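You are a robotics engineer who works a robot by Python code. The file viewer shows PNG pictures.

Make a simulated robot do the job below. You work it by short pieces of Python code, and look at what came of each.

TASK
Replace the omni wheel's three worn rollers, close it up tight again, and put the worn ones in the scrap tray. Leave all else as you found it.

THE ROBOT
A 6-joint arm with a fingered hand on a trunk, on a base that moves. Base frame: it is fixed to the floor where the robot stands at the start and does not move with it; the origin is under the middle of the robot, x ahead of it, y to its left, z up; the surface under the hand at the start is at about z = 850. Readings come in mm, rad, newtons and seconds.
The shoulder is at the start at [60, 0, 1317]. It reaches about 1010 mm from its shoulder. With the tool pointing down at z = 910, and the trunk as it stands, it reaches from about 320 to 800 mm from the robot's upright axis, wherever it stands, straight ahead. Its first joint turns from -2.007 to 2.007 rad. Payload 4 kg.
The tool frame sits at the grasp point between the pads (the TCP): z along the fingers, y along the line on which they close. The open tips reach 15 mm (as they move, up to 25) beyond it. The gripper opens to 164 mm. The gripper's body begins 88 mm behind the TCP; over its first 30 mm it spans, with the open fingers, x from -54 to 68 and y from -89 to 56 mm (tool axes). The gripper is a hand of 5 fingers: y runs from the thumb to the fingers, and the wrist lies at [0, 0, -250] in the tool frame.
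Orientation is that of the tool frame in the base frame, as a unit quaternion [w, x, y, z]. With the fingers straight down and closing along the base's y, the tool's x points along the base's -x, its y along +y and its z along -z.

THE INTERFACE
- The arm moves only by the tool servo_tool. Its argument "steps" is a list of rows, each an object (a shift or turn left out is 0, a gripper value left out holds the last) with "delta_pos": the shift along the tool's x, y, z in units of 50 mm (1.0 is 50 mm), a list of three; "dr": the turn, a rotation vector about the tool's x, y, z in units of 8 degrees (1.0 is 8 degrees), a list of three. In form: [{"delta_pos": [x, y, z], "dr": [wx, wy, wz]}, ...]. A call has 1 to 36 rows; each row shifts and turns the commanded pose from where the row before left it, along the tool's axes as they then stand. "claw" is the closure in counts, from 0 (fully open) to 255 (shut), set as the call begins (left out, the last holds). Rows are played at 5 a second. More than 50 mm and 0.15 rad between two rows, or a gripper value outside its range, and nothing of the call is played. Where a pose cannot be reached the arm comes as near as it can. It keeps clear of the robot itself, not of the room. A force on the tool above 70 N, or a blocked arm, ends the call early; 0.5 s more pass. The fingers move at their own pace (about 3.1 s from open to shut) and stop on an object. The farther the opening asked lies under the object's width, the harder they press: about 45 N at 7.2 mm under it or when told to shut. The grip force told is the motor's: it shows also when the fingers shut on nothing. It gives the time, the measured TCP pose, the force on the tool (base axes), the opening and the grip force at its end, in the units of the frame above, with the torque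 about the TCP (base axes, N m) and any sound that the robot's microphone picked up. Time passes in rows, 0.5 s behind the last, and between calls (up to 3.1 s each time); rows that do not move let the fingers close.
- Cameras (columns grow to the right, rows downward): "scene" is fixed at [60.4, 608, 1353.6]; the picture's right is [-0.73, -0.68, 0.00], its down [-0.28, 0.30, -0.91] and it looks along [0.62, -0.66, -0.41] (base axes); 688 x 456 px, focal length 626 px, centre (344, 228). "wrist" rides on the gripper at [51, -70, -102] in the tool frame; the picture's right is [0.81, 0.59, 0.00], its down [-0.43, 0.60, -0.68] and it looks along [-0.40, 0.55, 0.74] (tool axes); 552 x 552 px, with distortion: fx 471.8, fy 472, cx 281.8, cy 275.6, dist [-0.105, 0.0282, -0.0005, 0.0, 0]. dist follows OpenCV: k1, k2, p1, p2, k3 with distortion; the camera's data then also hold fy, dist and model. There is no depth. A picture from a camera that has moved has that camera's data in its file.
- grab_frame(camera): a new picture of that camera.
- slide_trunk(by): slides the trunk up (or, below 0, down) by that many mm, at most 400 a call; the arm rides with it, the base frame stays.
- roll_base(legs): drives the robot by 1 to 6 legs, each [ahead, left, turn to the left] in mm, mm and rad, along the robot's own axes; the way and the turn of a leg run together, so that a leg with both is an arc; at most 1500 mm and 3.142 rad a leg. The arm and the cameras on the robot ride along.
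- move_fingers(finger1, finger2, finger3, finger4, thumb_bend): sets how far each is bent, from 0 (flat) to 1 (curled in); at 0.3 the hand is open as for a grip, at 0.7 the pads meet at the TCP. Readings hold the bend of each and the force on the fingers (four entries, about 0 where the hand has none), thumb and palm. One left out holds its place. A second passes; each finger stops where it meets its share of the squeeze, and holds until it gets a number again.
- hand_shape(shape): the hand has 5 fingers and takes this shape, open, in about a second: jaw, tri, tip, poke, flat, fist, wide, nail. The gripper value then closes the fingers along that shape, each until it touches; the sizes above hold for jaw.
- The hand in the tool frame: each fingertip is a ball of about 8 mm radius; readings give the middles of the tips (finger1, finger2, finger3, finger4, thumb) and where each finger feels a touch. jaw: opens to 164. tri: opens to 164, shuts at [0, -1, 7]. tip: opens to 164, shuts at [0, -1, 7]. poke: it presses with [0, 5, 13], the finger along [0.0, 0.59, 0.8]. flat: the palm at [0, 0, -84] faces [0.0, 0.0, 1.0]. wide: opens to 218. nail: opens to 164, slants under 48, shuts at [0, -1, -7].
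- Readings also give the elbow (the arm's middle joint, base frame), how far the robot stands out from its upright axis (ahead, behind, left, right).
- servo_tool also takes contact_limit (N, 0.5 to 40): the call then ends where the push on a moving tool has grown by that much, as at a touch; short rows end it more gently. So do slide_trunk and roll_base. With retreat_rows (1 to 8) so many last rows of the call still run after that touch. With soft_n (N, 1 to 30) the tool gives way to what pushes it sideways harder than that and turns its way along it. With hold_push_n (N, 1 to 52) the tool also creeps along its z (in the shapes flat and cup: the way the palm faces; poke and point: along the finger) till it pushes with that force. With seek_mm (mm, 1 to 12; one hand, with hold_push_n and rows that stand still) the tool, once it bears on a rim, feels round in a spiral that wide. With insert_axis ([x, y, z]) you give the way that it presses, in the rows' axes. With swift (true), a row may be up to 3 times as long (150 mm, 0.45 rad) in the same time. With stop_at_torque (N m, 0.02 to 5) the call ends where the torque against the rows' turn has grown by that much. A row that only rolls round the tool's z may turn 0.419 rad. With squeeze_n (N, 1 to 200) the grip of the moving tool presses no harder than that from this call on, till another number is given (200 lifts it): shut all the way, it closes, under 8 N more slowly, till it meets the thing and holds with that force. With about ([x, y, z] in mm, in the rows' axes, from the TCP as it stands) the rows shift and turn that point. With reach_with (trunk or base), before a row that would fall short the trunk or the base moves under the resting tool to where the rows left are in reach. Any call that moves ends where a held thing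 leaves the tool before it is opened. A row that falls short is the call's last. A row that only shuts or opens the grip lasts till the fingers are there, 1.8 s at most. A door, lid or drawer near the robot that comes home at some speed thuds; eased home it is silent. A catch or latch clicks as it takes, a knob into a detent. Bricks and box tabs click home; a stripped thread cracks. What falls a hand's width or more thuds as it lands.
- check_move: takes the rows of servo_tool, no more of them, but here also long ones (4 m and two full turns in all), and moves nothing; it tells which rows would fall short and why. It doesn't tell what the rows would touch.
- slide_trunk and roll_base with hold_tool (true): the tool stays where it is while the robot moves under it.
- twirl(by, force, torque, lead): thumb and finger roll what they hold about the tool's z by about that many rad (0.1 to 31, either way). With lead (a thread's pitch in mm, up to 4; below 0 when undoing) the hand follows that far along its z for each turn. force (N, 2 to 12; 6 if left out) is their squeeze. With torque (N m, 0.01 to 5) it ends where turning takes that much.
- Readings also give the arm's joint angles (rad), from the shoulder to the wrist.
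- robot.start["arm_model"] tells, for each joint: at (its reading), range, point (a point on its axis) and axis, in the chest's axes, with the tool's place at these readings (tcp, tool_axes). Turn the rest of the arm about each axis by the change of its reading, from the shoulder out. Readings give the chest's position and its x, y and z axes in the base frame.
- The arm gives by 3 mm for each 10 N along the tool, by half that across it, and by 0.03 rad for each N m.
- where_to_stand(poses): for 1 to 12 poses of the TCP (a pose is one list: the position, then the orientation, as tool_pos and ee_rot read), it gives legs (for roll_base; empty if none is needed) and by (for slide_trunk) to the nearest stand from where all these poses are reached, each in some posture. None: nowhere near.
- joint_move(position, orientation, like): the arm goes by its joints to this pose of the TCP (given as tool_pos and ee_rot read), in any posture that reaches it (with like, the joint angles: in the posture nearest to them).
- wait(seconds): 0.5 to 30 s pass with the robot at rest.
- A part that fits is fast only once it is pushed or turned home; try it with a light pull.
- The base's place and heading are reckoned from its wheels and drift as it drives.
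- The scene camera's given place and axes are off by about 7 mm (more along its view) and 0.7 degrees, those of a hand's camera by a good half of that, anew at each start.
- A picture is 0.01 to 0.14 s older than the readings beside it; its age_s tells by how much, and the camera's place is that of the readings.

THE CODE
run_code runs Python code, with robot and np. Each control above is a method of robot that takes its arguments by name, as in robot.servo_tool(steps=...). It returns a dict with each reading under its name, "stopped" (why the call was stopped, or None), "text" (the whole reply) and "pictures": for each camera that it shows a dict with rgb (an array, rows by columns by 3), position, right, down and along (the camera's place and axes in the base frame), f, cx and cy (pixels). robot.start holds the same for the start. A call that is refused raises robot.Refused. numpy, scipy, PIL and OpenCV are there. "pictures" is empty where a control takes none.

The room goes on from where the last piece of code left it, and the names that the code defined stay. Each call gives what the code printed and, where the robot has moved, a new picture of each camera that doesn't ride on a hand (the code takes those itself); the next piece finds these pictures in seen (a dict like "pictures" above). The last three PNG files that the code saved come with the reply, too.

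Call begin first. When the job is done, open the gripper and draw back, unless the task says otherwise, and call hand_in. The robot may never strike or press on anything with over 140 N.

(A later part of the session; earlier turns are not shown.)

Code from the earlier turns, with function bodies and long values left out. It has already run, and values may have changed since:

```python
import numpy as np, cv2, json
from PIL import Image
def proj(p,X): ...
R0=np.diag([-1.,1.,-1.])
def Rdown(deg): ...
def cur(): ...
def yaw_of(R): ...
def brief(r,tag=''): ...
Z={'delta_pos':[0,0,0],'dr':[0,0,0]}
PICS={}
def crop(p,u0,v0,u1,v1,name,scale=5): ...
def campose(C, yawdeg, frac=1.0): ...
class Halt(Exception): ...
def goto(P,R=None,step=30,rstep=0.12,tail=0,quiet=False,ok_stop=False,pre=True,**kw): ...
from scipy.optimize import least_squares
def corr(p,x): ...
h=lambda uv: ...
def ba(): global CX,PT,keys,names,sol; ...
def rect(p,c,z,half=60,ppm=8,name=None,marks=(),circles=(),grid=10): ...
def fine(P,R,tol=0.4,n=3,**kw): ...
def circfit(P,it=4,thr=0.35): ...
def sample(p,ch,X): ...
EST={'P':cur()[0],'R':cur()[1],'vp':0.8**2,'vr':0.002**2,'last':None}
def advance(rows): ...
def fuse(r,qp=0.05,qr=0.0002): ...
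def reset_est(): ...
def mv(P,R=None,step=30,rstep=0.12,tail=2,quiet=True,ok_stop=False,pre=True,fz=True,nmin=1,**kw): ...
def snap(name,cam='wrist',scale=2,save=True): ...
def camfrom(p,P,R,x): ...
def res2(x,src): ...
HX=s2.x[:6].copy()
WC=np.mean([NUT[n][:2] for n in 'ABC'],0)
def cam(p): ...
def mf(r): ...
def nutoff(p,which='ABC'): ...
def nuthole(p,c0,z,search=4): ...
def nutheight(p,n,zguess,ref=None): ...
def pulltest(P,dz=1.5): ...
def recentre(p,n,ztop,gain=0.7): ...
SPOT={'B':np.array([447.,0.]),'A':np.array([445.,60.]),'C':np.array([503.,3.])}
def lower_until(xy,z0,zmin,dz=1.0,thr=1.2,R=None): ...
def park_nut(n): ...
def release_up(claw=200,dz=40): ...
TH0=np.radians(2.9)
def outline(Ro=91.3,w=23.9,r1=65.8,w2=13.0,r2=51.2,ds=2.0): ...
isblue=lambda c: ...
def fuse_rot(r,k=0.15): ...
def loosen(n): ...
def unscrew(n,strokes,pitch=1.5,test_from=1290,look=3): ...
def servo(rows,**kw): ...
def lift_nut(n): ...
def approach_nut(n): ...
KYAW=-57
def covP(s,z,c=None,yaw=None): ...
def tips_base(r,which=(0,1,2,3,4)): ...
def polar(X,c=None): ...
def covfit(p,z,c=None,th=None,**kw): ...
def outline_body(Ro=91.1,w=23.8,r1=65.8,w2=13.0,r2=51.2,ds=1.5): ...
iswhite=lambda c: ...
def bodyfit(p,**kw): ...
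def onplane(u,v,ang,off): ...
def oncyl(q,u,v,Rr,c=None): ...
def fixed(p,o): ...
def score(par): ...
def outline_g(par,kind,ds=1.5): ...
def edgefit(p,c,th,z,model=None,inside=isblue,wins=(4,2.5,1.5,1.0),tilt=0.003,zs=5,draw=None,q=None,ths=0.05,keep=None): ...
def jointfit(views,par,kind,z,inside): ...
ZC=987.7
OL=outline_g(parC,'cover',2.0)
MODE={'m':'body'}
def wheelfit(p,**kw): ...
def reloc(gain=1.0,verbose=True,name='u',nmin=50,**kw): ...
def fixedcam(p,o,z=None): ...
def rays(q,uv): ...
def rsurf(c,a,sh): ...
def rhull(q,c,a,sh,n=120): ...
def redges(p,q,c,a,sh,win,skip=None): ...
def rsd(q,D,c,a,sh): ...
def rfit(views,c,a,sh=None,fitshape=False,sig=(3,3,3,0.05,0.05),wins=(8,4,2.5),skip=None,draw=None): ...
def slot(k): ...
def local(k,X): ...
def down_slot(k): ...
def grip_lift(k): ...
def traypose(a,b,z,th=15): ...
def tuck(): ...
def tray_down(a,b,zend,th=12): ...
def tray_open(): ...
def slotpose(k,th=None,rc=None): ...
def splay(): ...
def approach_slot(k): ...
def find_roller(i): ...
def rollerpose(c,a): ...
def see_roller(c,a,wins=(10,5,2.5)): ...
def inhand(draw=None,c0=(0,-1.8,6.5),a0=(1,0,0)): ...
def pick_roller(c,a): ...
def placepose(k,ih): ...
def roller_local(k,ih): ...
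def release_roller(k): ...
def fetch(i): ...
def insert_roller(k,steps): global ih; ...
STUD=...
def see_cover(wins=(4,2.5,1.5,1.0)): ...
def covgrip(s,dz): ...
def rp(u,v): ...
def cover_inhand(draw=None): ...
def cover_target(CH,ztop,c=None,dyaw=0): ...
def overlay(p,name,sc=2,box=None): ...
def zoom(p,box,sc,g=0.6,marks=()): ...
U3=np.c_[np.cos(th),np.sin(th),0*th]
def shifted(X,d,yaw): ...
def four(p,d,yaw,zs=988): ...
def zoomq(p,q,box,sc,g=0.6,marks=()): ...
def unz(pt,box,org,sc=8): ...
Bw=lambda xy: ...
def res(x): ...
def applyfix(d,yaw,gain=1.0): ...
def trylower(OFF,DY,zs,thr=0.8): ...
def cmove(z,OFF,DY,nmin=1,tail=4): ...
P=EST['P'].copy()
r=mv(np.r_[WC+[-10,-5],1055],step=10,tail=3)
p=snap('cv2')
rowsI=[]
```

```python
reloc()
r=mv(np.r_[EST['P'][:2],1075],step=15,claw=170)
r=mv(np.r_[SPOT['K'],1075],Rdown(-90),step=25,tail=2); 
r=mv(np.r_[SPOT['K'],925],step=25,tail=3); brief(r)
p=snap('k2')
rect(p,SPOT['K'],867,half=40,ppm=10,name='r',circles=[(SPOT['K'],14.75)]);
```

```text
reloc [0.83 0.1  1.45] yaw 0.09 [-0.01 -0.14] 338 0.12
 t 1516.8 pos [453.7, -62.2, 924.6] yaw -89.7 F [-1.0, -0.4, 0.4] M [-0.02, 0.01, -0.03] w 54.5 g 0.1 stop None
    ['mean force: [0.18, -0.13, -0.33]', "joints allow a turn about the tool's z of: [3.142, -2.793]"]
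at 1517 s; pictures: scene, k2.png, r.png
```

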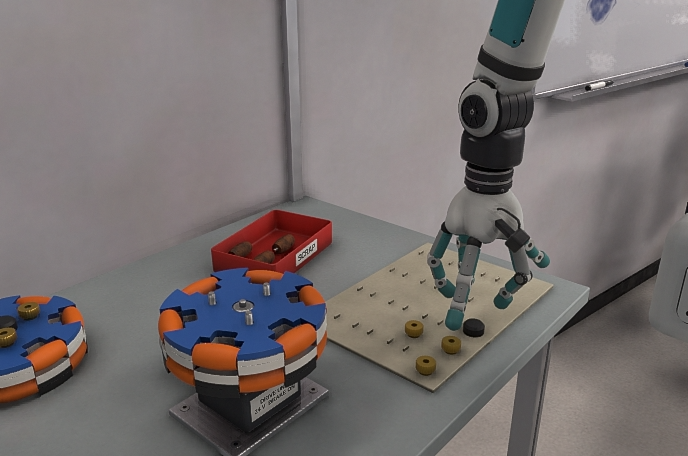

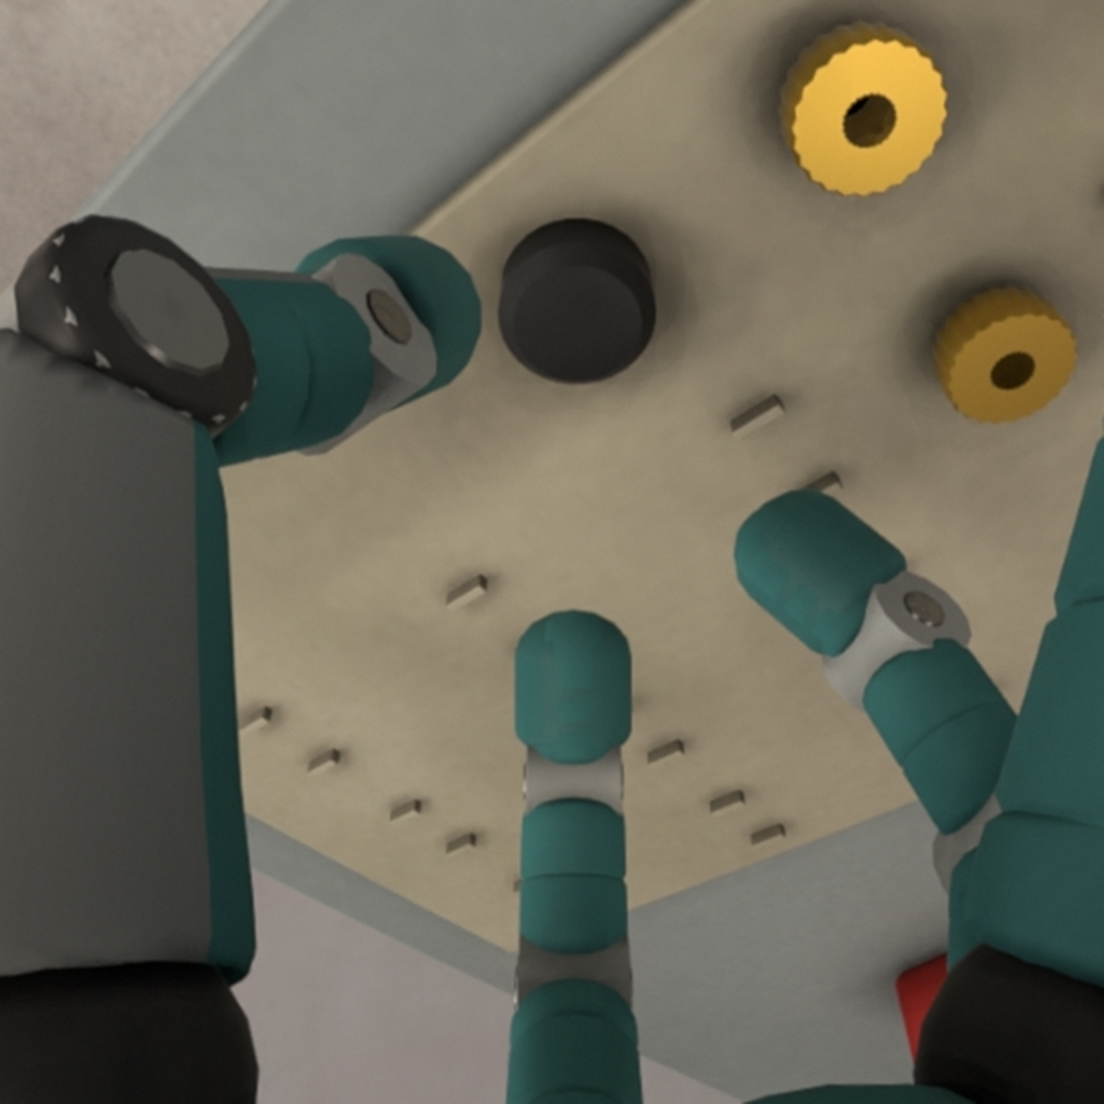

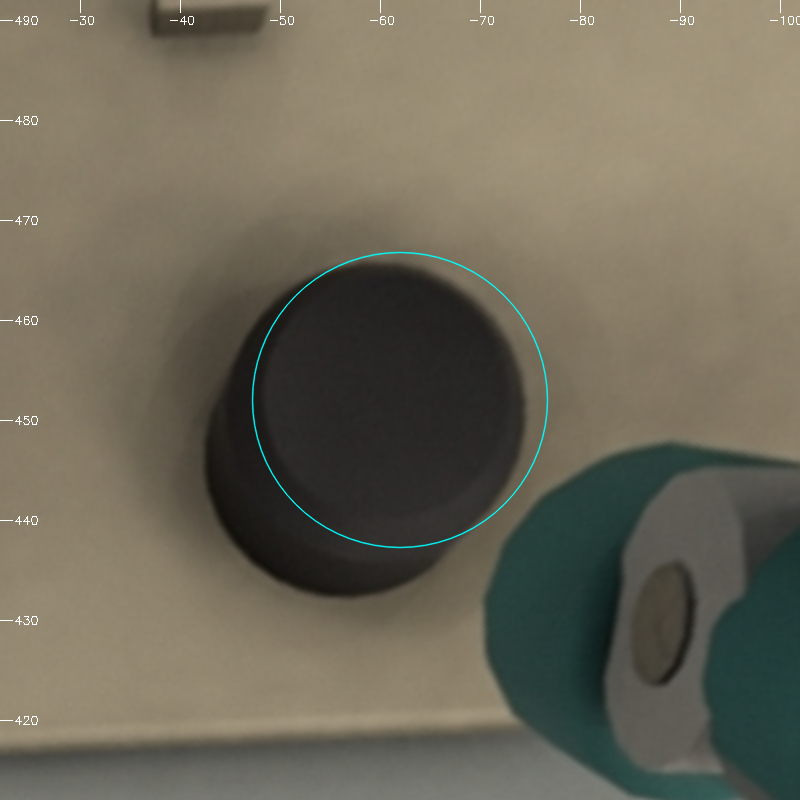

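```python
from scipy.spatial import ConvexHull
CAPM=[(14.75,-12),(14.75,-2.3),(12.5,0)]
TH72=np.linspace(0,2*np.pi,72,endpoint=False); U72=np.c_[np.cos(TH72),np.sin(TH72),0*TH72]
def hullpts(q,top,model,Rm=np.eye(3)):
    X=np.vstack([top+(rr*U72+[0,0,dz])@Rm.T for rr,dz in model]); uv=proj(q,X); h=ConvexHull(uv); return uv[h.vertices],h.equations
def capfit(p,top,q=None,zs=1.5,draw=None,win=(12,5,3)):
    q=q or cam(p); im=cv2.GaussianBlur(p['rgb'].astype(np.float32),(0,0),0.6); x=np.zeros(3); top=np.array(top,float)
    for w in win:
        V,_=hullpts(q,top+x,CAPM); c=V.mean(0); Vn=np.roll(V,-1,0); L=np.linalg.norm(Vn-V,axis=1); s=np.r_[0,np.cumsum(L)]; t=np.linspace(0,s[-1],80,endpoint=False); j=np.searchsorted(s,t,'right')-1
        P0=V[j]+(Vn-V)[j]*((t-s[j])/L[j])[:,None]; N=((Vn-V)/L[:,None])[j]@[[0,-1],[1,0]]; N*=np.sign(((P0-c)*N).sum(1))[:,None]
        a=np.linspace(-w,w,41); uv=(P0[:,None]+a[None,:,None]*N[:,None]).astype(np.float32); pr=cv2.remap(im,uv[...,0],uv[...,1],cv2.INTER_LINEAR)
        ins=pr[:,:4].mean(1); out=pr[:,-4:].mean(1); dist=np.linalg.norm(pr-ins[:,None],axis=2); g=np.maximum(np.gradient(dist,axis=1),0); k=g.argmax(1)
        gg=g*(np.abs(np.arange(41)[None]-k[:,None])*(a[1]-a[0])<2); se=(gg**2*a).sum(1)/((gg**2).sum(1)+1e-9)
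        teal=lambda c:(c[:,1]>1.3*c[:,0])&(c[:,1]>0.9*c[:,2])
        ok=(ins.max(1)<75)&(np.ptp(ins,axis=1)<14)&~teal(out)&~teal(ins)&(np.linalg.norm(out-ins,axis=1)>18)
        E=(P0+se[:,None]*N)[ok]
        def F(x):
            _,eq=hullpts(q,top+x,CAPM); return np.r_[(E@eq[:,:2].T+eq[:,2]).max(1),x[2]/zs*2]
        sol=least_squares(F,x,loss='soft_l1',f_scale=0.7,diff_step=None); x=sol.x
    if draw:
        V,_=hullpts(q,top+x,CAPM); c=V.mean(0).astype(int); box=(max(c[0]-80,0),max(c[1]-80,0),c[0]+80,c[1]+80)
        I=zoomq(p,q,box,5,0.6)
        for pts,col in ((V,(0,255,0)),(E,(255,0,0))):
            for u,v in (pts-box[:2]+0.5)*5-0.5: cv2.circle(I,(int(u),int(v)),2,col,-1)
        Image.fromarray(I).save(draw+'.png')
    return top+x,int(ok.sum()),round(float(np.median(np.abs(sol.fun[:-1]))),2)
print(capfit(p,np.r_[SPOT['K'],867],draw='z'))
for n in 'BC': print(n,nuthole(p,SPOT[n],871))
```

```text
(array([449.18, -58.47, 872.51]), 80, 0.17)
B (array([447.85,   1.28]), np.float64(4.081010996287741), np.float64(0.07037721215282348), np.float64(1.0), np.float64(294.4637009923153))
C (array([508.33,   4.66]), np.float64(4.070114731781888), np.float64(0.08362849690965743), np.float64(1.0), np.float64(268.3251882410618))
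at 1517 s; pictures: z.png
```

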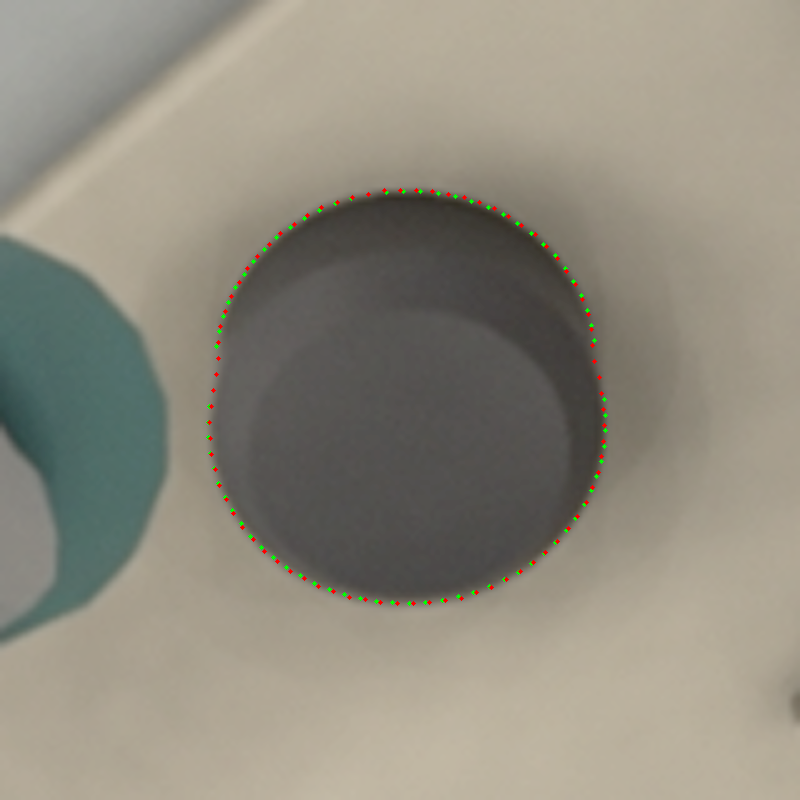

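```python
r=mv(np.r_[452.3,-61,890],step=10,tail=3,claw=180); brief(r)
p2=snap('k3',save=False)
for rr in (14.75,15,15.25):
    CAPM=[(rr,-12),(rr,-2.5),(rr-2.5,0)]
    print(rr,capfit(PICS['k2'],np.r_[452,-61,867],zs=20),capfit(p2,np.r_[452,-61,867],zs=20,draw='z'))
```

```text
t 1518.8 pos [452.6, -60.9, 889.2] yaw -89.7 F [-0.2, -0.2, 0.3] M [-0.01, 0.02, -0.01] w 48.1 g 0.0 stop None
    ['mean force: [0.02, 0.06, -0.28]', "joints allow a turn about the tool's z of: [3.142, -2.793]"]
14.75 (array([448.96, -58.32, 873.12]), 80, 0.17) (array([448.97, -58.29, 873.8 ]), 75, 0.23)
15 (array([450.04, -59.07, 870.64]), 80, 0.18) (array([450.  , -59.02, 871.94]), 75, 0.3)
15.25 (array([451.12, -59.81, 868.15]), 80, 0.21) (array([451.01, -59.74, 870.11]), 74, 0.31)
at 1519 s; pictures: scene, z.png
```

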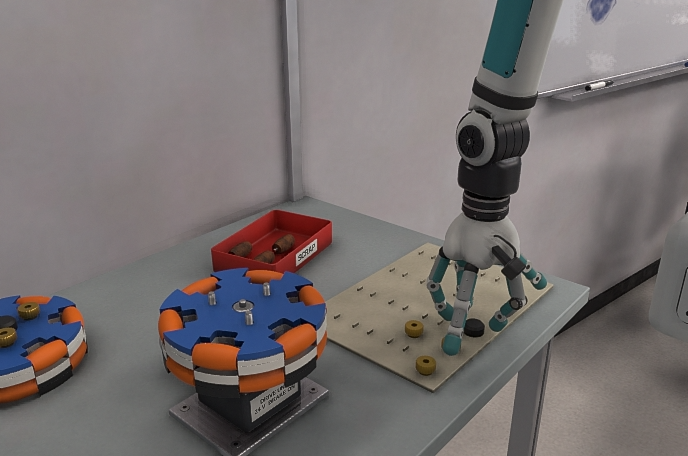

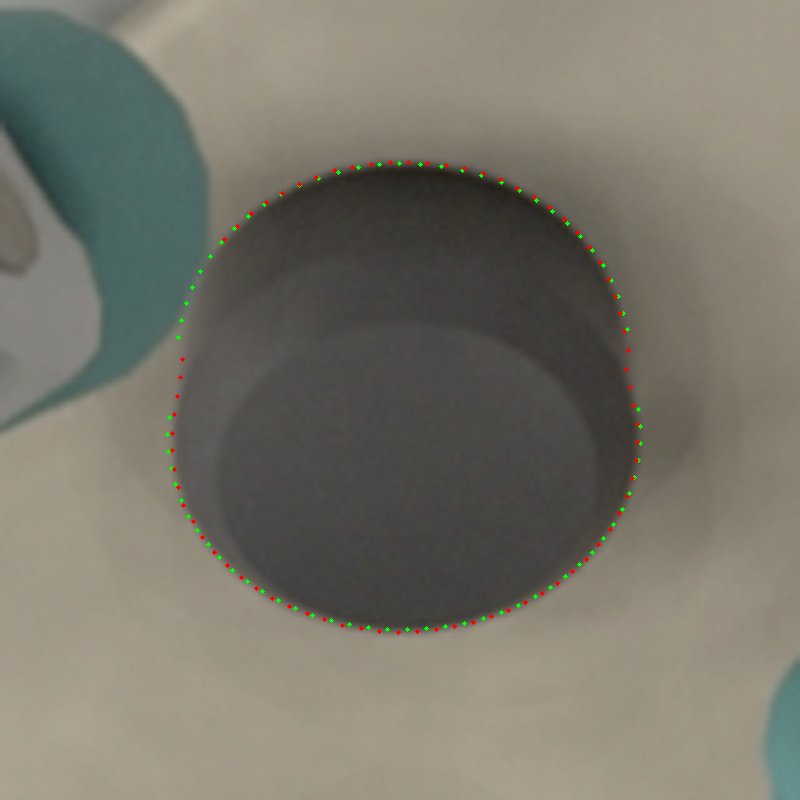

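```python
CAPM=[(15.2,-12),(15.2,-2.5),(12.7,0)]
K=np.array([451.8,-60.5])
for z in (878,874,872,870.5):
    r=mv(np.r_[K,z],step=4,tail=3,fz=(z>875)); print(z,r['tool_pos'],mf(r),r['finger forces'])
    if mf(r)[2]>1.5: print('touch'); break
p=snap('k4',save=False); print(capfit(p,np.r_[K,867],zs=20),capfit(p,np.r_[K,867],zs=0.01))
r=servo([Z]*3,claw=200); r=servo([Z]*6,claw=235,squeeze_n=20); brief(r); print(r['finger forces'],r['fingertips'])
p=snap('k5')
```

```text
878 [454.0, -59.2, 879.1] [0.15 0.22 0.16] [0.0, 0.1, 0.0, 0.0, 0.0, 0.1]
874 [453.5, -61.4, 875.0] [-0.08 -0.16  0.14] [0.0, 0.0, 0.0, 0.0, 0.1, 0.0]
872 [452.5, -59.9, 872.4] [0.33 0.09 0.06] [0.0, 0.0, 0.1, 0.1, 0.0, 0.1]
870.5 [452.0, -60.4, 871.5] [ 0.21 -0.02  2.93] [0.0, 0.6, 2.0, 0.0, 0.0, 0.0]
touch
(array([450.66, -59.88, 868.41]), 80, 0.49) (array([451.49, -60.46, 867.  ]), 80, 0.68)
 t 1526.4 pos [452.7, -60.9, 870.6] yaw -89.7 F [1.0, -0.2, 0.2] M [-0.01, -0.01, -0.04] w 33.4 g 20.7 stop None
    ['mean force: [-0.11, -0.04, 0.17]', 'touch: [-, [10.3, 12.5, 5.2], [-7.9, 12.3, 3.9], -, [-0.1, -14.1, 4.3]]', "joints allow a turn about the tool's z of: [3.142, -2.793]"]
[0.1, 9.5, 8.3, 0.1, 14.7, 0.0] [[90.6, -29.7, 4.1], [12.1, 16.8, 5.0], [-12.1, 17.4, 3.7], [-90.9, -30.3, 4.2], [0.1, -19.9, 3.8]]
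at 1526 s; pictures: scene, k5.png
```

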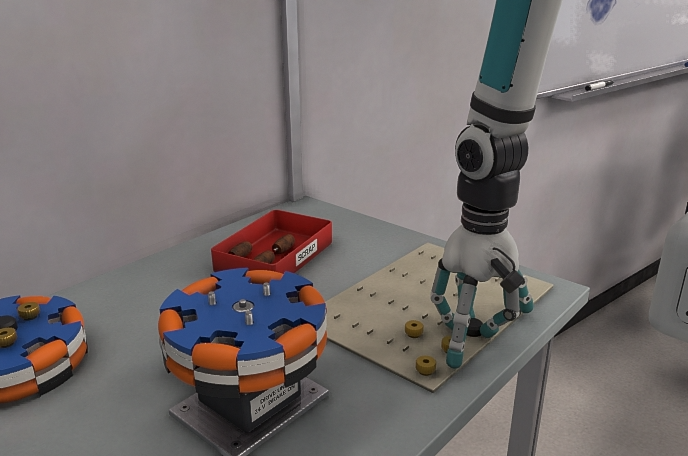

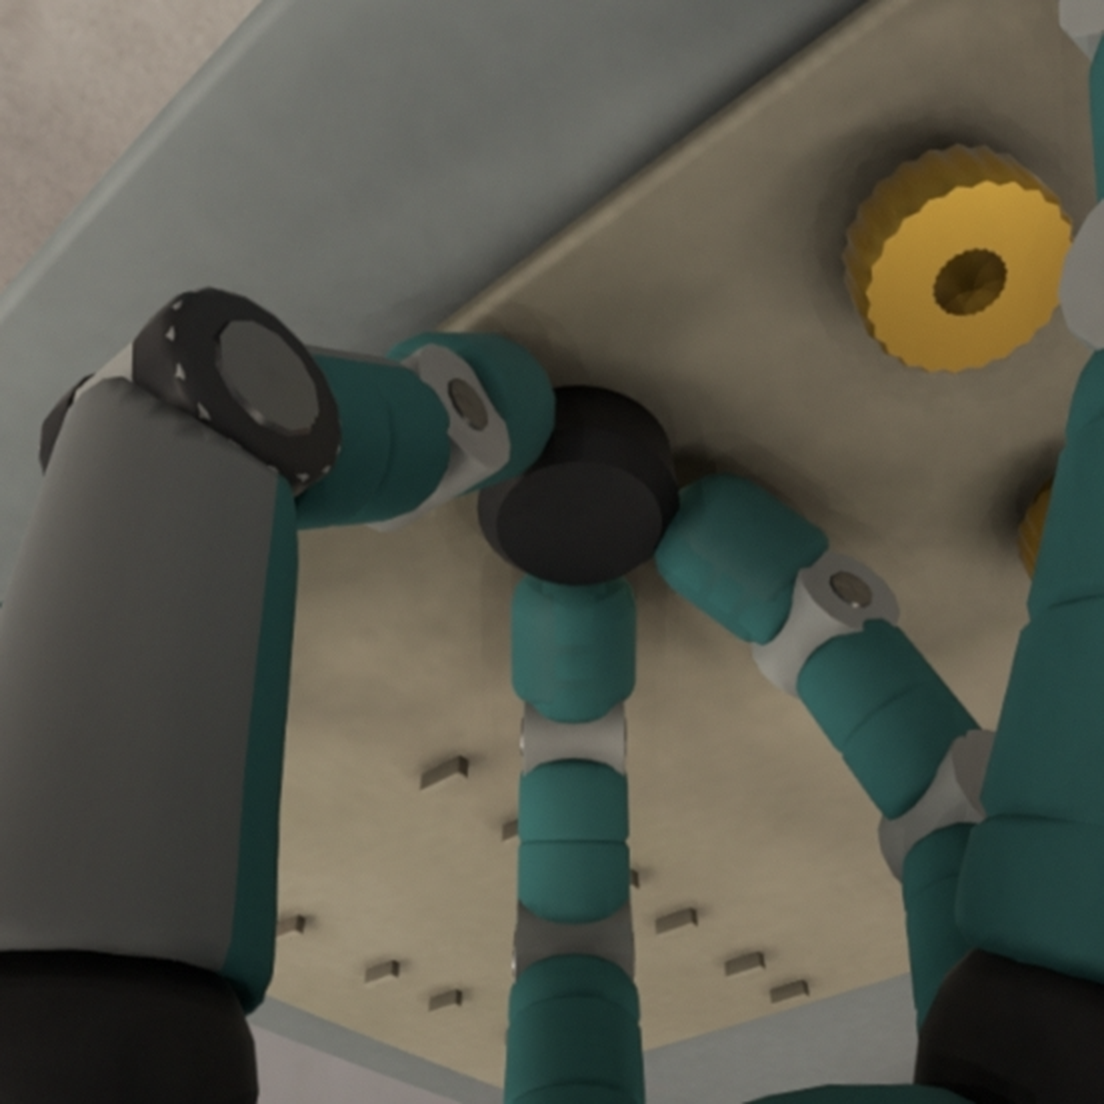

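```python
P=EST['P'].copy()
r=mv(P+[0,0,10],step=3,tail=0,fz=False); r=mv(P+[0,0,50],step=10,tail=3); brief(r)
def cap_inhand(p=None,draw=None,zs=1.0,z0=-3.3):
    p=p or snap('u',save=False); q=camfrom(p,np.zeros(3),R0,HX)
    c,n,med=capfit(p,[0,0,z0],q=q,zs=zs,draw=draw); return R0.T@c,n,med
p=snap('k6',save=False); print(cap_inhand(p,draw='z'),cap_inhand(p,zs=20))
for k in ('k0','k1'):
    print(k,PICS[k]['est'][0],yaw_of(PICS[k]['est'][1]))
    try: print(cap_inhand(PICS[k],draw='z'+k),cap_inhand(PICS[k],zs=20))
    except Exception as e: print(e)
```

```text
t 1529.1 pos [451.2, -60.7, 921.4] yaw -89.7 F [0.2, -0.2, -0.1] M [0.0, -0.04, 0.01] w 33.1 g 20.2 stop None
    ['mean force: [-0.01, 0.21, 0.38]', 'touch: [-, [9.9, 12.6, 4.8], [-8.2, 12.2, 4.5], -, [0.2, -13.3, 4.5]]', "joints allow a turn about the tool's z of: [3.142, -2.793]"]
(array([0.29, 0.61, 2.32]), 44, 0.61) (array([0.47, 0.26, 1.83]), 42, 0.46)
k0 [ 561.11  250.83 1003.22] -56.906230049132034
(array([0.07, 0.08, 2.79]), 34, 0.36) (array([ 0.33, -0.21,  2.11]), 35, 0.51)
k1 [452.   -62.   869.91] -89.98737505373417
(array([ 0.5 , -0.12,  1.59]), 35, 0.47) (array([ 0.68, -0.35,  1.16]), 35, 0.42)
at 1529 s; pictures: scene, z.png, zk0.png, zk1.png
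```

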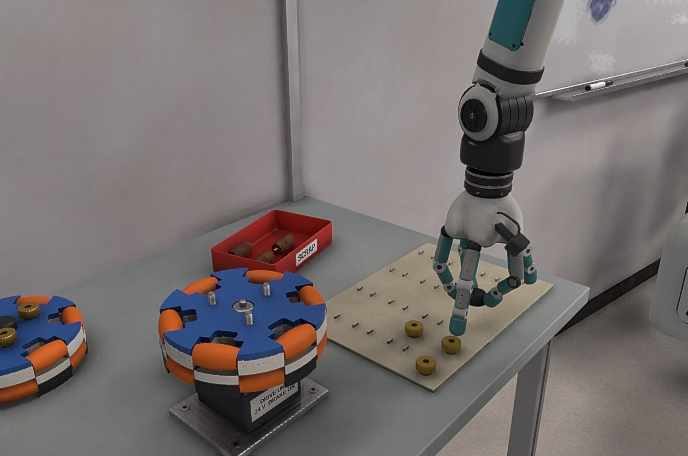

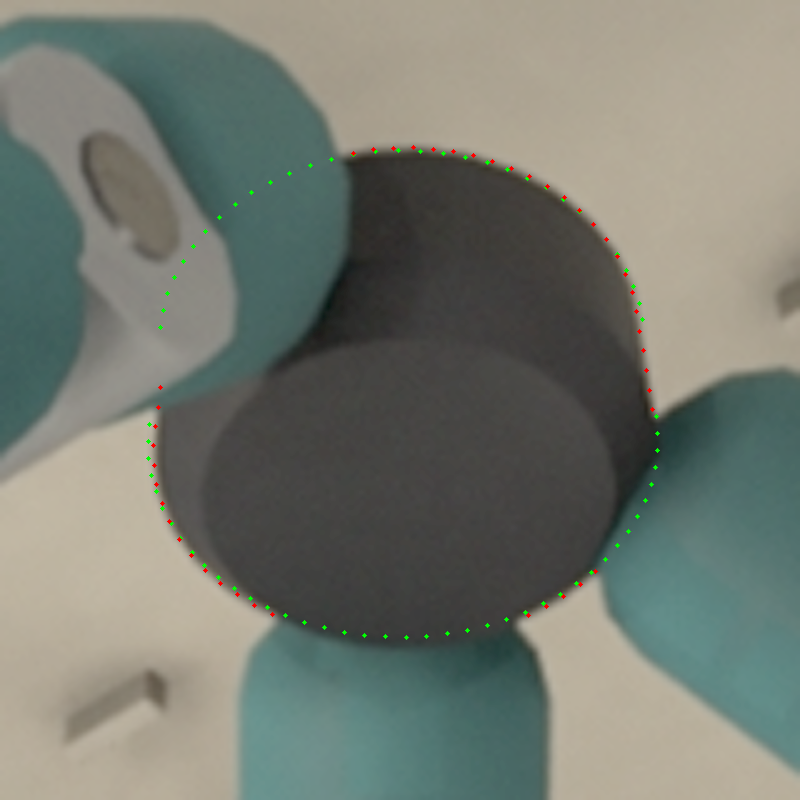

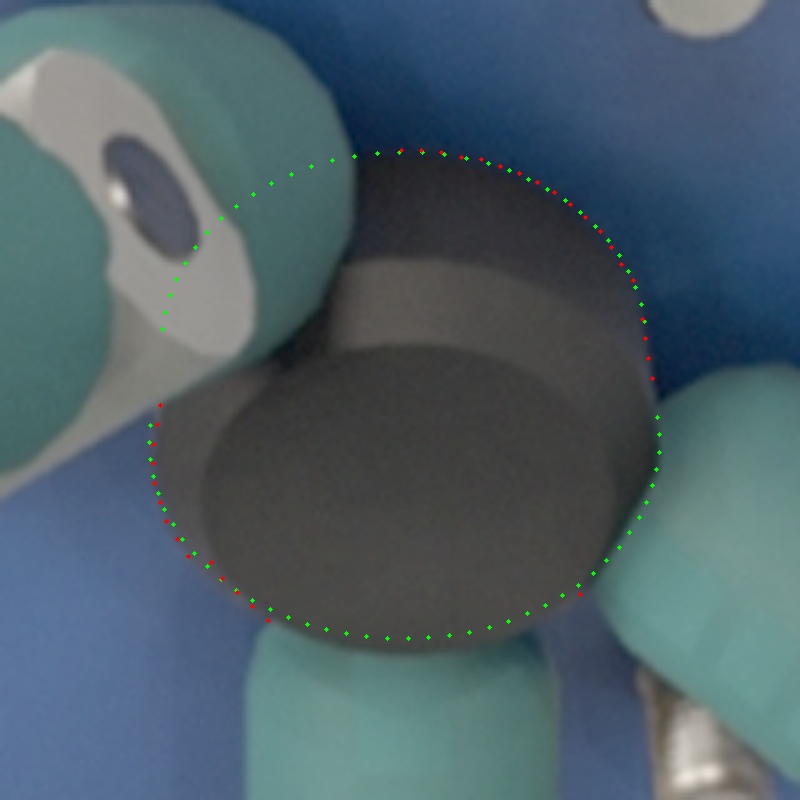

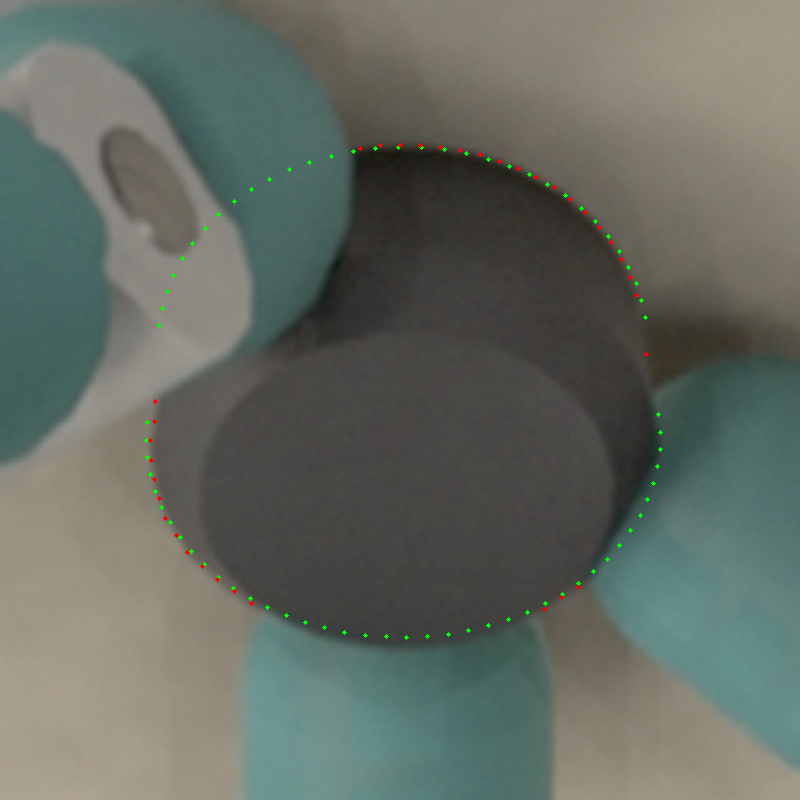

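```python
r=mv(np.r_[EST['P'][:2],1065],step=25,tail=0,fz=False)
r=mv(np.r_[WC,1065],Rdown(KYAW),step=25,tail=3); reloc()
r=mv(np.r_[WC,1040],Rdown(KYAW),step=10,tail=3,fz=False); reloc()
p=snap('k7'); print(cap_inhand(p))
def silfit(p,q,top,model,chan,zs=0.01,win=(6,3,2),draw=None,okf=None,minc=12,sc=8):
    # chan: picture that is high inside the thing and low outside
    x=np.zeros(3); top=np.array(top,float)
    for w in win:
        V,_=hullpts(q,top+x,model); c=V.mean(0); Vn=np.roll(V,-1,0); L=np.linalg.norm(Vn-V,axis=1); s=np.r_[0,np.cumsum(L)]; t=np.linspace(0,s[-1],80,endpoint=False); j=np.searchsorted(s,t,'right')-1
        P0=V[j]+(Vn-V)[j]*((t-s[j])/L[j])[:,None]; N=((Vn-V)/L[:,None])[j]@[[0,-1],[1,0]]; N*=np.sign(((P0-c)*N).sum(1))[:,None]
        a=np.linspace(-w-1,w+1,41); uv=(P0[:,None]+a[None,:,None]*N[:,None]).astype(np.float32); pr=cv2.remap(chan.astype(np.float32),uv[...,0],uv[...,1],cv2.INTER_LINEAR)
        col=cv2.remap(p['rgb'].astype(np.float32),uv[...,0],uv[...,1],cv2.INTER_LINEAR)
        g=np.maximum(-np.gradient(pr,axis=1),0); k=g.argmax(1); gg=g*(np.abs(np.arange(41)[None]-k[:,None])*(a[1]-a[0])<2); se=(gg**2*a).sum(1)/((gg**2).sum(1)+1e-9)
        ok=(pr[:,:4].mean(1)-pr[:,-4:].mean(1)>minc)&((uv>1)&(uv<550)).all((1,2))
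        if okf: ok&=okf(col[:,:4].mean(1),col[:,-4:].mean(1),P0,N)
        if ok.sum()<8: return None
        E=(P0+se[:,None]*N)[ok]
        def F(x):
            _,eq=hullpts(q,top+x,model); return np.r_[(E@eq[:,:2].T+eq[:,2]).max(1),x[2]/zs*2]
        sol=least_squares(F,x,loss='soft_l1',f_scale=0.5); x=sol.x
    I=None
    if draw:
        V,_=hullpts(q,top+x,model); c=np.clip(V.mean(0).astype(int),draw,551-draw); box=(c[0]-draw,c[1]-draw,c[0]+draw,c[1]+draw)
        I=zoomq(p,q,box,sc,0.8)
        for pts,col in ((V,(0,255,0)),(E,(255,0,0))):
            for u,v in (pts-box[:2]+0.5)*sc-0.5: cv2.circle(I,(int(u),int(v)),1,col,-1)
    return top+x,int(ok.sum()),round(float(np.median(np.abs(sol.fun[:-1]))),2),I
STM=[(3.9,-13.5),(3.9,-1.8),(2.9,0)]
def studfit(p,q,n,draw=None,zs=0.01):
    im=cv2.GaussianBlur(p['rgb'].astype(np.float32),(0,0),0.5); chan=np.clip(100*np.log((im[...,0]+4)/(im[...,2]+4)),-70,-5)
    top=STUD[n]; ax=proj(q,np.array([top,top-[0,0,13.5]])); u=ax[0]-ax[1]; L=np.linalg.norm(u); u/=L
    return silfit(p,q,top,STM,chan,zs=zs,draw=draw,okf=lambda i,o,P0,N:isblue(o)&((P0-ax[1])@u>0.35*L))
T=[]
for k in ('cv2','k7','cv0'):
    pk=PICS[k]; o=edgefit(pk,WC,TH0,ZC,model=OL); qk=fixedcam(pk,o,ZC); t=[]
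    for n in 'ABC':
        s=studfit(pk,qk,n,draw=35)
        print(k,n,s and (s[0]-STUD[n],s[1],s[2])); t.append(cv2.resize(s[3],(370,370)) if s else np.zeros((370,370,3),np.uint8))
    T.append(np.hstack(t))
Image.fromarray(np.vstack(T)).save('z.png')
```

```text
reloc [ 2.36 -1.49  0.05] yaw 0.09 [0.03 0.04] 219 0.13
reloc [-0.38  0.69 -0.6 ] yaw 0.09 [0.01 0.03] 214 0.13
(array([0.42, 0.39, 1.95]), 41, 0.65)
cv2 A (array([-0.24,  0.48,  0.  ]), 45, 0.15)
cv2 B (array([-0.58,  0.42,  0.  ]), 43, 0.29)
cv2 C (array([-0.39,  0.46,  0.  ]), 45, 0.26)
k7 A None
k7 B None
k7 C (array([-0.58,  0.86,  0.  ]), 41, 0.19)
cv0 A (array([-0.74, -0.87,  0.  ]), 41, 0.21)
cv0 B (array([-0.87, -0.46, -0.  ]), 39, 0.4)
cv0 C (array([-0.48, -0.52,  0.  ]), 43, 0.37)
at 1536 s; pictures: scene, k7.png, z.png
```

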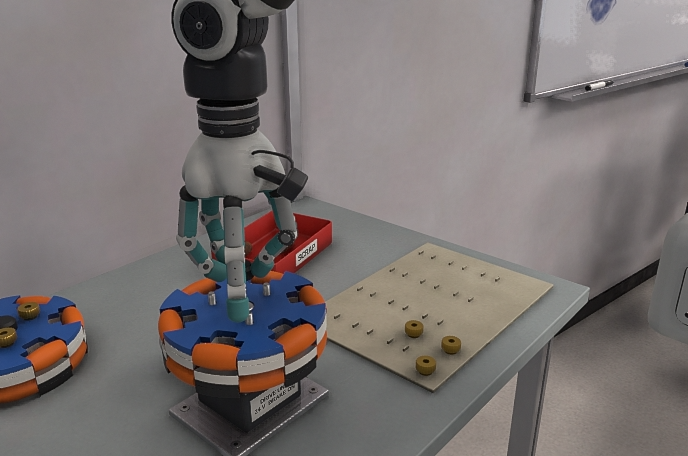

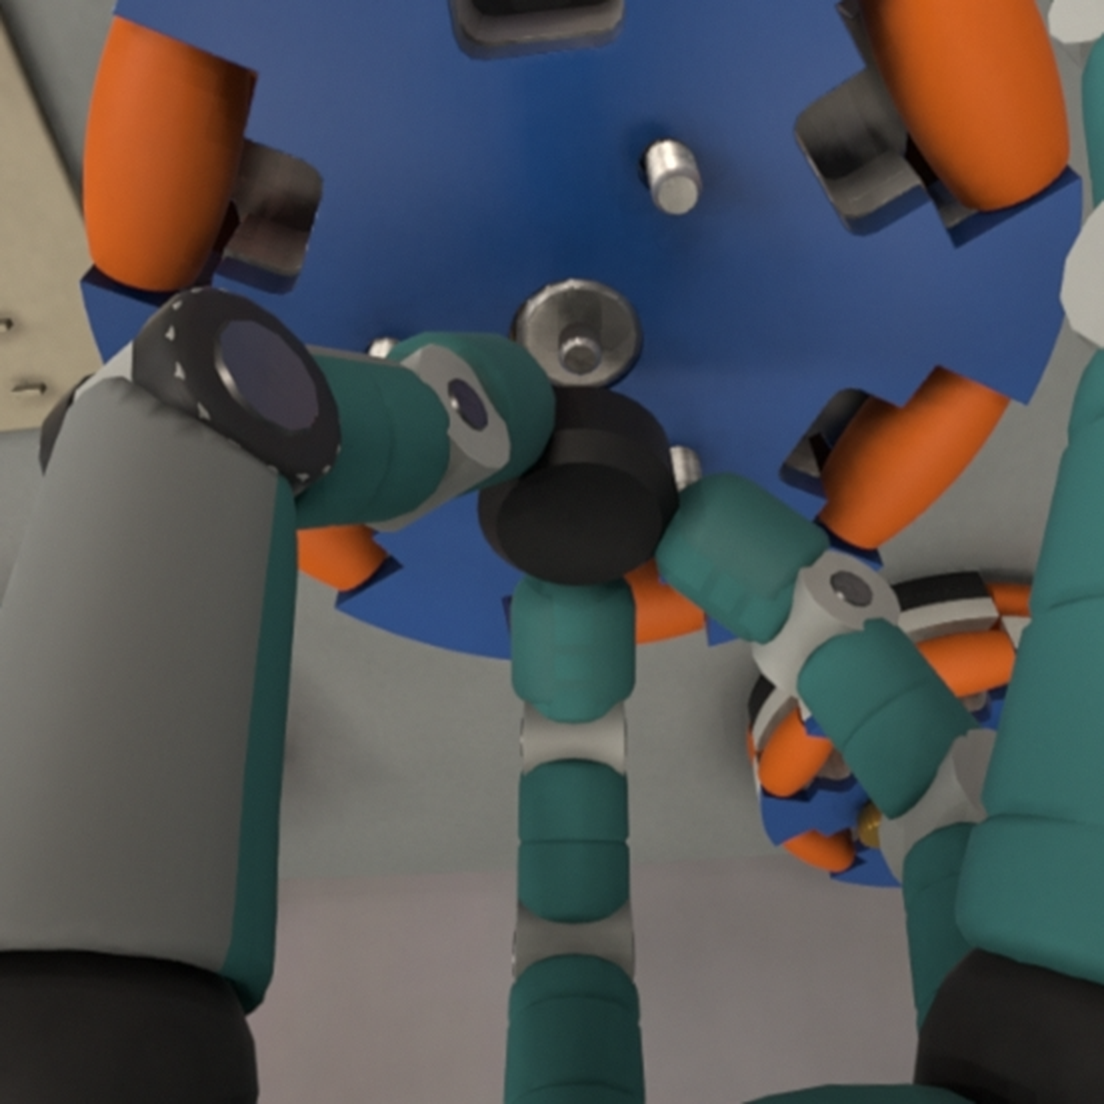

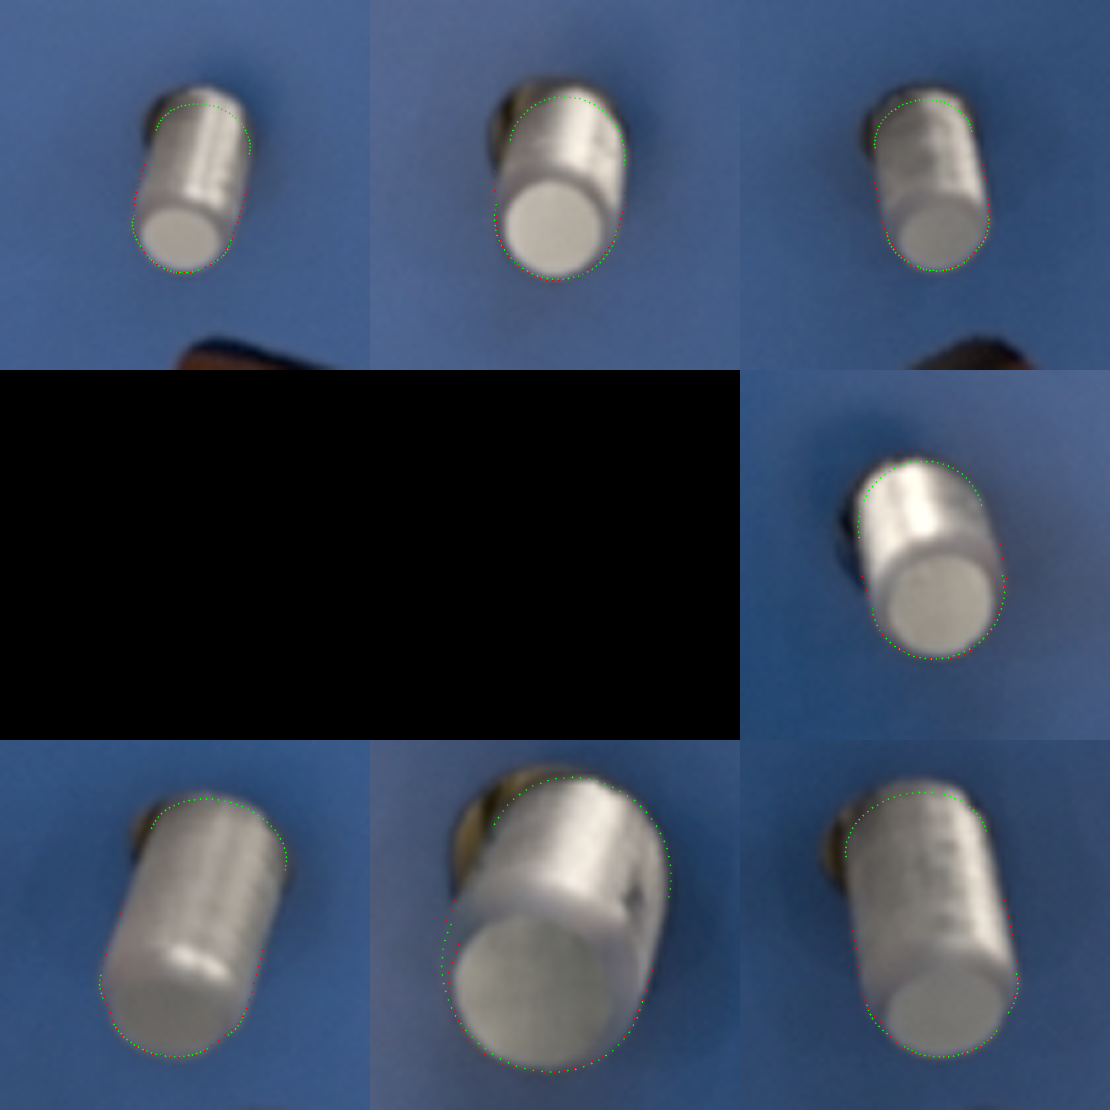

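```python
SO=np.array([-0.45,0.5])
KP=WC+SO-(Rdown(KYAW)@np.array([0.35,0.45,0]))[:2]
for z in (1025,1015,1012):
    r=mv(np.r_[KP,z],Rdown(KYAW),step=5,tail=3,fz=False); print(z,r['tool_pos'],mf(r)); reloc()
for z in (1011,1010,1009,1008,1007,1006,1005,1004,1003,1002):
    r=mv(np.r_[KP,z],Rdown(KYAW),tail=3,fz=False,pre=False); f=mf(r); print(z,r['tool_pos'],f,r['moment'],r['finger forces'],[l for l in r['text'].split('\n') if 'sound' in l or 'click' in l]); reloc(0.7)
    if f[2]>5 or np.hypot(*f[:2])>4: break
p=snap('k8'); print(cap_inhand(p))
```

```text
1025 [564.1, 250.6, 1024.6] [-0.14 -0.09  0.07]
reloc [-1.79 -0.1   0.27] yaw 0.06 [-0.01  0.03] 214 0.15
1015 [559.7, 251.2, 1015.8] [ 0.08  0.   -0.31]
reloc [0.64 0.43 0.01] yaw 0.08 [0.01 0.02] 222 0.15
1012 [561.2, 251.5, 1012.9] [-0.56 -0.34 -0.01]
reloc [0.27 0.06 0.19] yaw 0.07 [-0.    0.03] 219 0.13
1011 [561.6, 251.9, 1012.7] [ 0.39  0.04 -0.27] [0.03, -0.01, -0.03] [0.0, 11.0, 7.3, 0.0, 15.3, 0.1] []
reloc [-0.09 -0.32 -0.63] yaw 0.07 [-0.01  0.02] 216 0.12
1010 [561.2, 250.4, 1011.3] [0.11 0.19 0.18] [-0.01, -0.02, -0.01] [0.0, 10.6, 7.6, 0.1, 14.9, 0.1] []
reloc [ 0.29  0.03 -0.41] yaw -0.43 [ 0.04 -0.02] 220 0.14
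1009 [560.1, 249.8, 1009.1] [ 0.11 -0.09  0.02] [-0.02, -0.01, 0.0] [0.0, 10.5, 7.7, 0.0, 15.1, 0.0] []
reloc [ 0.71  0.4  -0.22] yaw 0.06 [ 0.07 -0.06] 221 0.16
1008 [562.9, 250.5, 1008.4] [-0.54  0.44  0.53] [-0.01, -0.04, 0.02] [0.1, 10.4, 7.6, 0.0, 15.3, 0.1] []
reloc [-0.83  0.08 -0.14] yaw 0.06 [ 0.08 -0.08] 216 0.16
1007 [561.5, 251.1, 1007.5] [ 0.37 -0.2   0.31] [-0.01, 0.01, 0.02] [0.0, 10.1, 7.6, 0.0, 14.1, 0.0] []
reloc [ 0.03 -0.3  -0.06] yaw 0.06 [ 0.08 -0.04] 221 0.17
1006 [561.4, 251.0, 1007.5] [ 0.63 -0.5   0.01] [0.0, 0.02, 0.01] [0.0, 10.4, 7.8, 0.0, 14.9, 0.0] []
reloc [ 0.13 -0.27 -1.07] yaw 0.06 [ 0.08 -0.04] 222 0.17
1005 [561.7, 249.6, 1005.0] [0.8  1.28 0.32] [0.01, 0.01, 0.03] [0.1, 12.0, 8.5, 0.0, 15.3, 0.0] []
reloc [-0.16  0.36 -0.03] yaw 0.06 [ 0.05 -0.04] 220 0.16
1004 [561.8, 249.5, 1004.8] [ 0.09 -0.02 -0.32] [0.0, 0.01, 0.0] [0.0, 11.0, 7.8, 0.0, 15.6, 0.1] []
reloc [-0.47  0.09  0.2 ] yaw 0.05 [ 0.07 -0.06] 216 0.19
1003 [561.5, 251.5, 1003.4] [0.63 0.71 0.52] [0.02, 0.01, 0.0] [0.0, 11.5, 8.2, 0.1, 14.8, 0.1] []
reloc [-0.16  0.27 -0.07] yaw 0.06 [ 0.06 -0.03] 217 0.15
1002 [561.4, 251.8, 1003.0] [-0.16 -0.01  3.02] [-0.04, -0.03, -0.02] [0.0, 10.7, 8.3, 0.0, 16.5, 0.0] []
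reloc [-0.11 -0.17 -0.66] yaw -0.26 [-0.16 -0.12] 219 0.2
(array([0.13, 0.57, 2.58]), 35, 0.35)
at 1552 s; pictures: scene, k8.png
```

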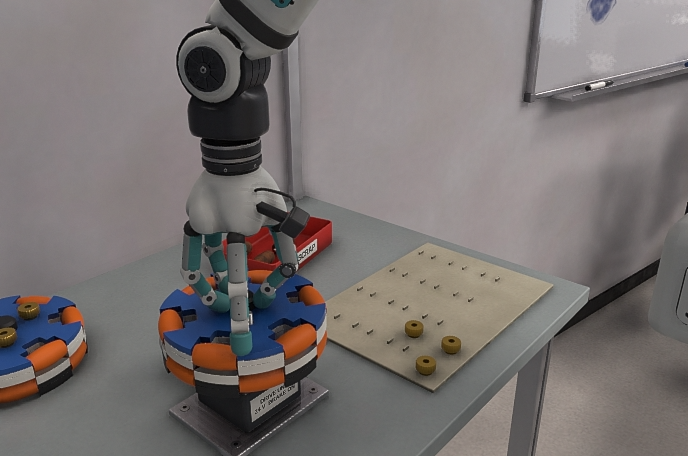

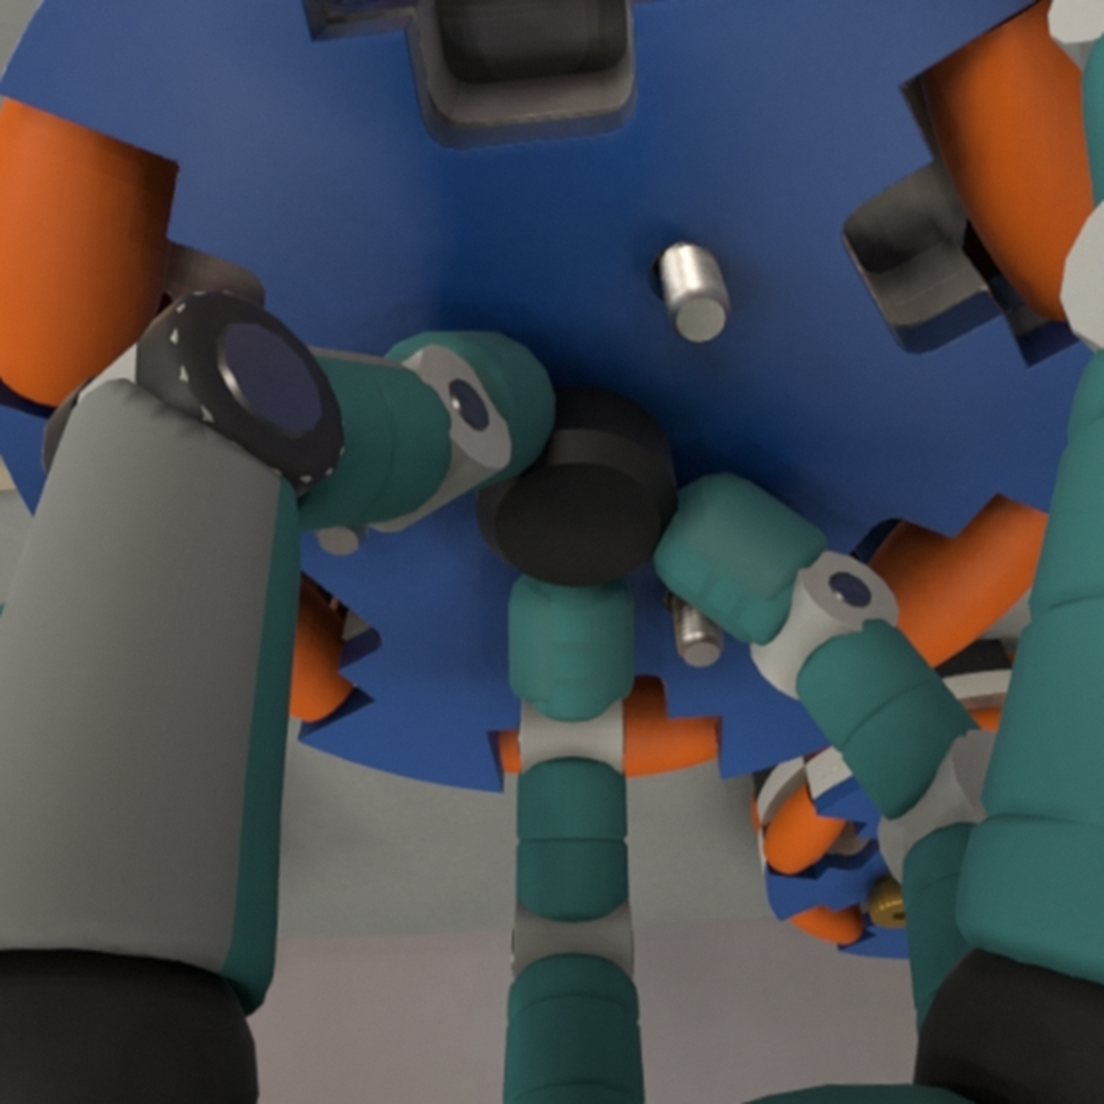

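```python
def snd(r): return [l for l in r['text'].split('\n') if any(w in l.lower() for w in ('sound','click','crack','thud'))]
for i in range(5):
    r=mv(EST['P']-[0,0,0.9],tail=3,fz=False,pre=False); f=mf(r); print(EST['P'][2].round(1),r['tool_pos'],f,r['moment'],r['finger forces'],snd(r))
    if f[2]>12: break
p=snap('k9',save=False); o=wheelfit(p); print(o); c=cap_inhand(p); print(c,'cap top over cover',EST['P'][2]-o['d'][2]-c[0][2]-ZC)
pk=PICS['k0']; o0=edgefit(pk,WC,TH0,ZC,model=OL); c0=cap_inhand(pk); print('before:',pk['est'][0][2]-o0['d'][2]-c0[0][2]-ZC)
```

```text
1001.4 [562.5, 251.2, 1003.1] [-0.21 -1.06  5.24] [-0.02, -0.01, 0.04] [0.0, 11.1, 8.4, 0.1, 17.3, 0.0] []
1000.4 [562.4, 251.1, 1003.0] [ 0.2  -0.19  5.47] [-0.02, -0.02, -0.02] [0.0, 11.6, 8.3, 0.0, 16.2, 0.0] []
999.4 [562.6, 251.2, 1002.7] [-1.03 -0.75  7.57] [0.05, -0.01, -0.02] [0.1, 11.5, 8.3, 0.1, 17.4, 0.0] []
998.4 [561.8, 251.0, 1002.9] [ 0.56 -1.82  9.37] [0.0, -0.01, -0.02] [0.0, 11.7, 8.5, 0.1, 17.4, 0.0] []
997.4 [561.8, 251.0, 1002.8] [ 0.86 -1.69  9.14] [0.05, 0.03, 0.03] [0.1, 12.3, 8.7, 0.1, 17.7, 0.1] []
{'d': array([-0.15, -0.52, -4.04]), 'yaw': -0.11, 'tilt': array([-0.16,  0.01]), 'n': 209, 'med': 0.19}
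(array([-0.08,  0.37,  1.46]), 33, 0.3) cap top over cover 12.299655104073508
before: 12.454926784302529
at 1558 s; pictures: scene
```

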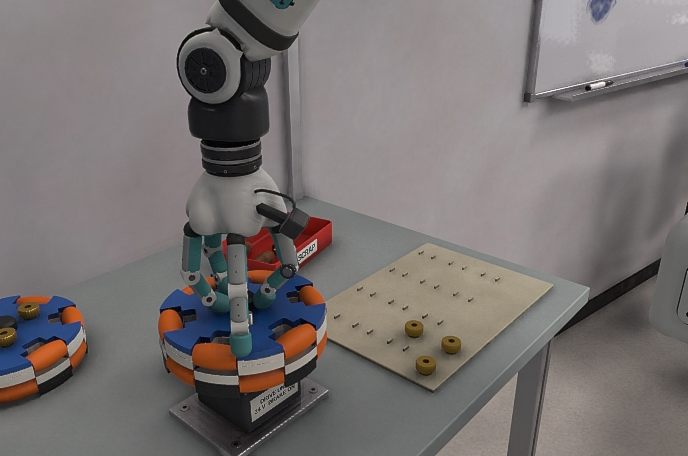

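```python
reloc()
for i in range(6):
    r=mv(EST['P']+[0,0,0.8],tail=3,fz=False,pre=False); f=mf(r); p=snap('u',save=False); o=wheelfit(p); c=cap_inhand(p)
    print(r['tool_pos'],f,snd(r),'tcp %.1f'%(EST['P'][2]-o['d'][2]),'cap top over cover %.1f'%(EST['P'][2]-o['d'][2]-c[0][2]-ZC))
    if f[2]<-1.0 or EST['P'][2]-o['d'][2]>1004.3: break
```

```text
reloc [-0.15 -0.53 -4.03] yaw -0.11 [-0.16  0.01] 209 0.2
[561.8, 251.0, 1002.8] [ 0.74 -1.56  9.48] [] tcp 1001.5 cap top over cover 12.5
[561.7, 251.1, 1003.0] [ 1.13 -1.96  7.87] [] tcp 1001.6 cap top over cover 12.6
[561.6, 251.1, 1003.2] [ 2.11 -1.96  5.76] [] tcp 1001.9 cap top over cover 12.5
[562.4, 250.7, 1002.9] [1.23 0.01 3.46] [] tcp 1002.2 cap top over cover 12.5
[562.2, 250.8, 1003.0] [ 2.33 -1.01  2.88] [] tcp 1002.4 cap top over cover 12.8
[562.1, 250.5, 1003.4] [1.83 0.14 1.16] [] tcp 1002.8 cap top over cover 12.4
at 1566 s; pictures: scene
```

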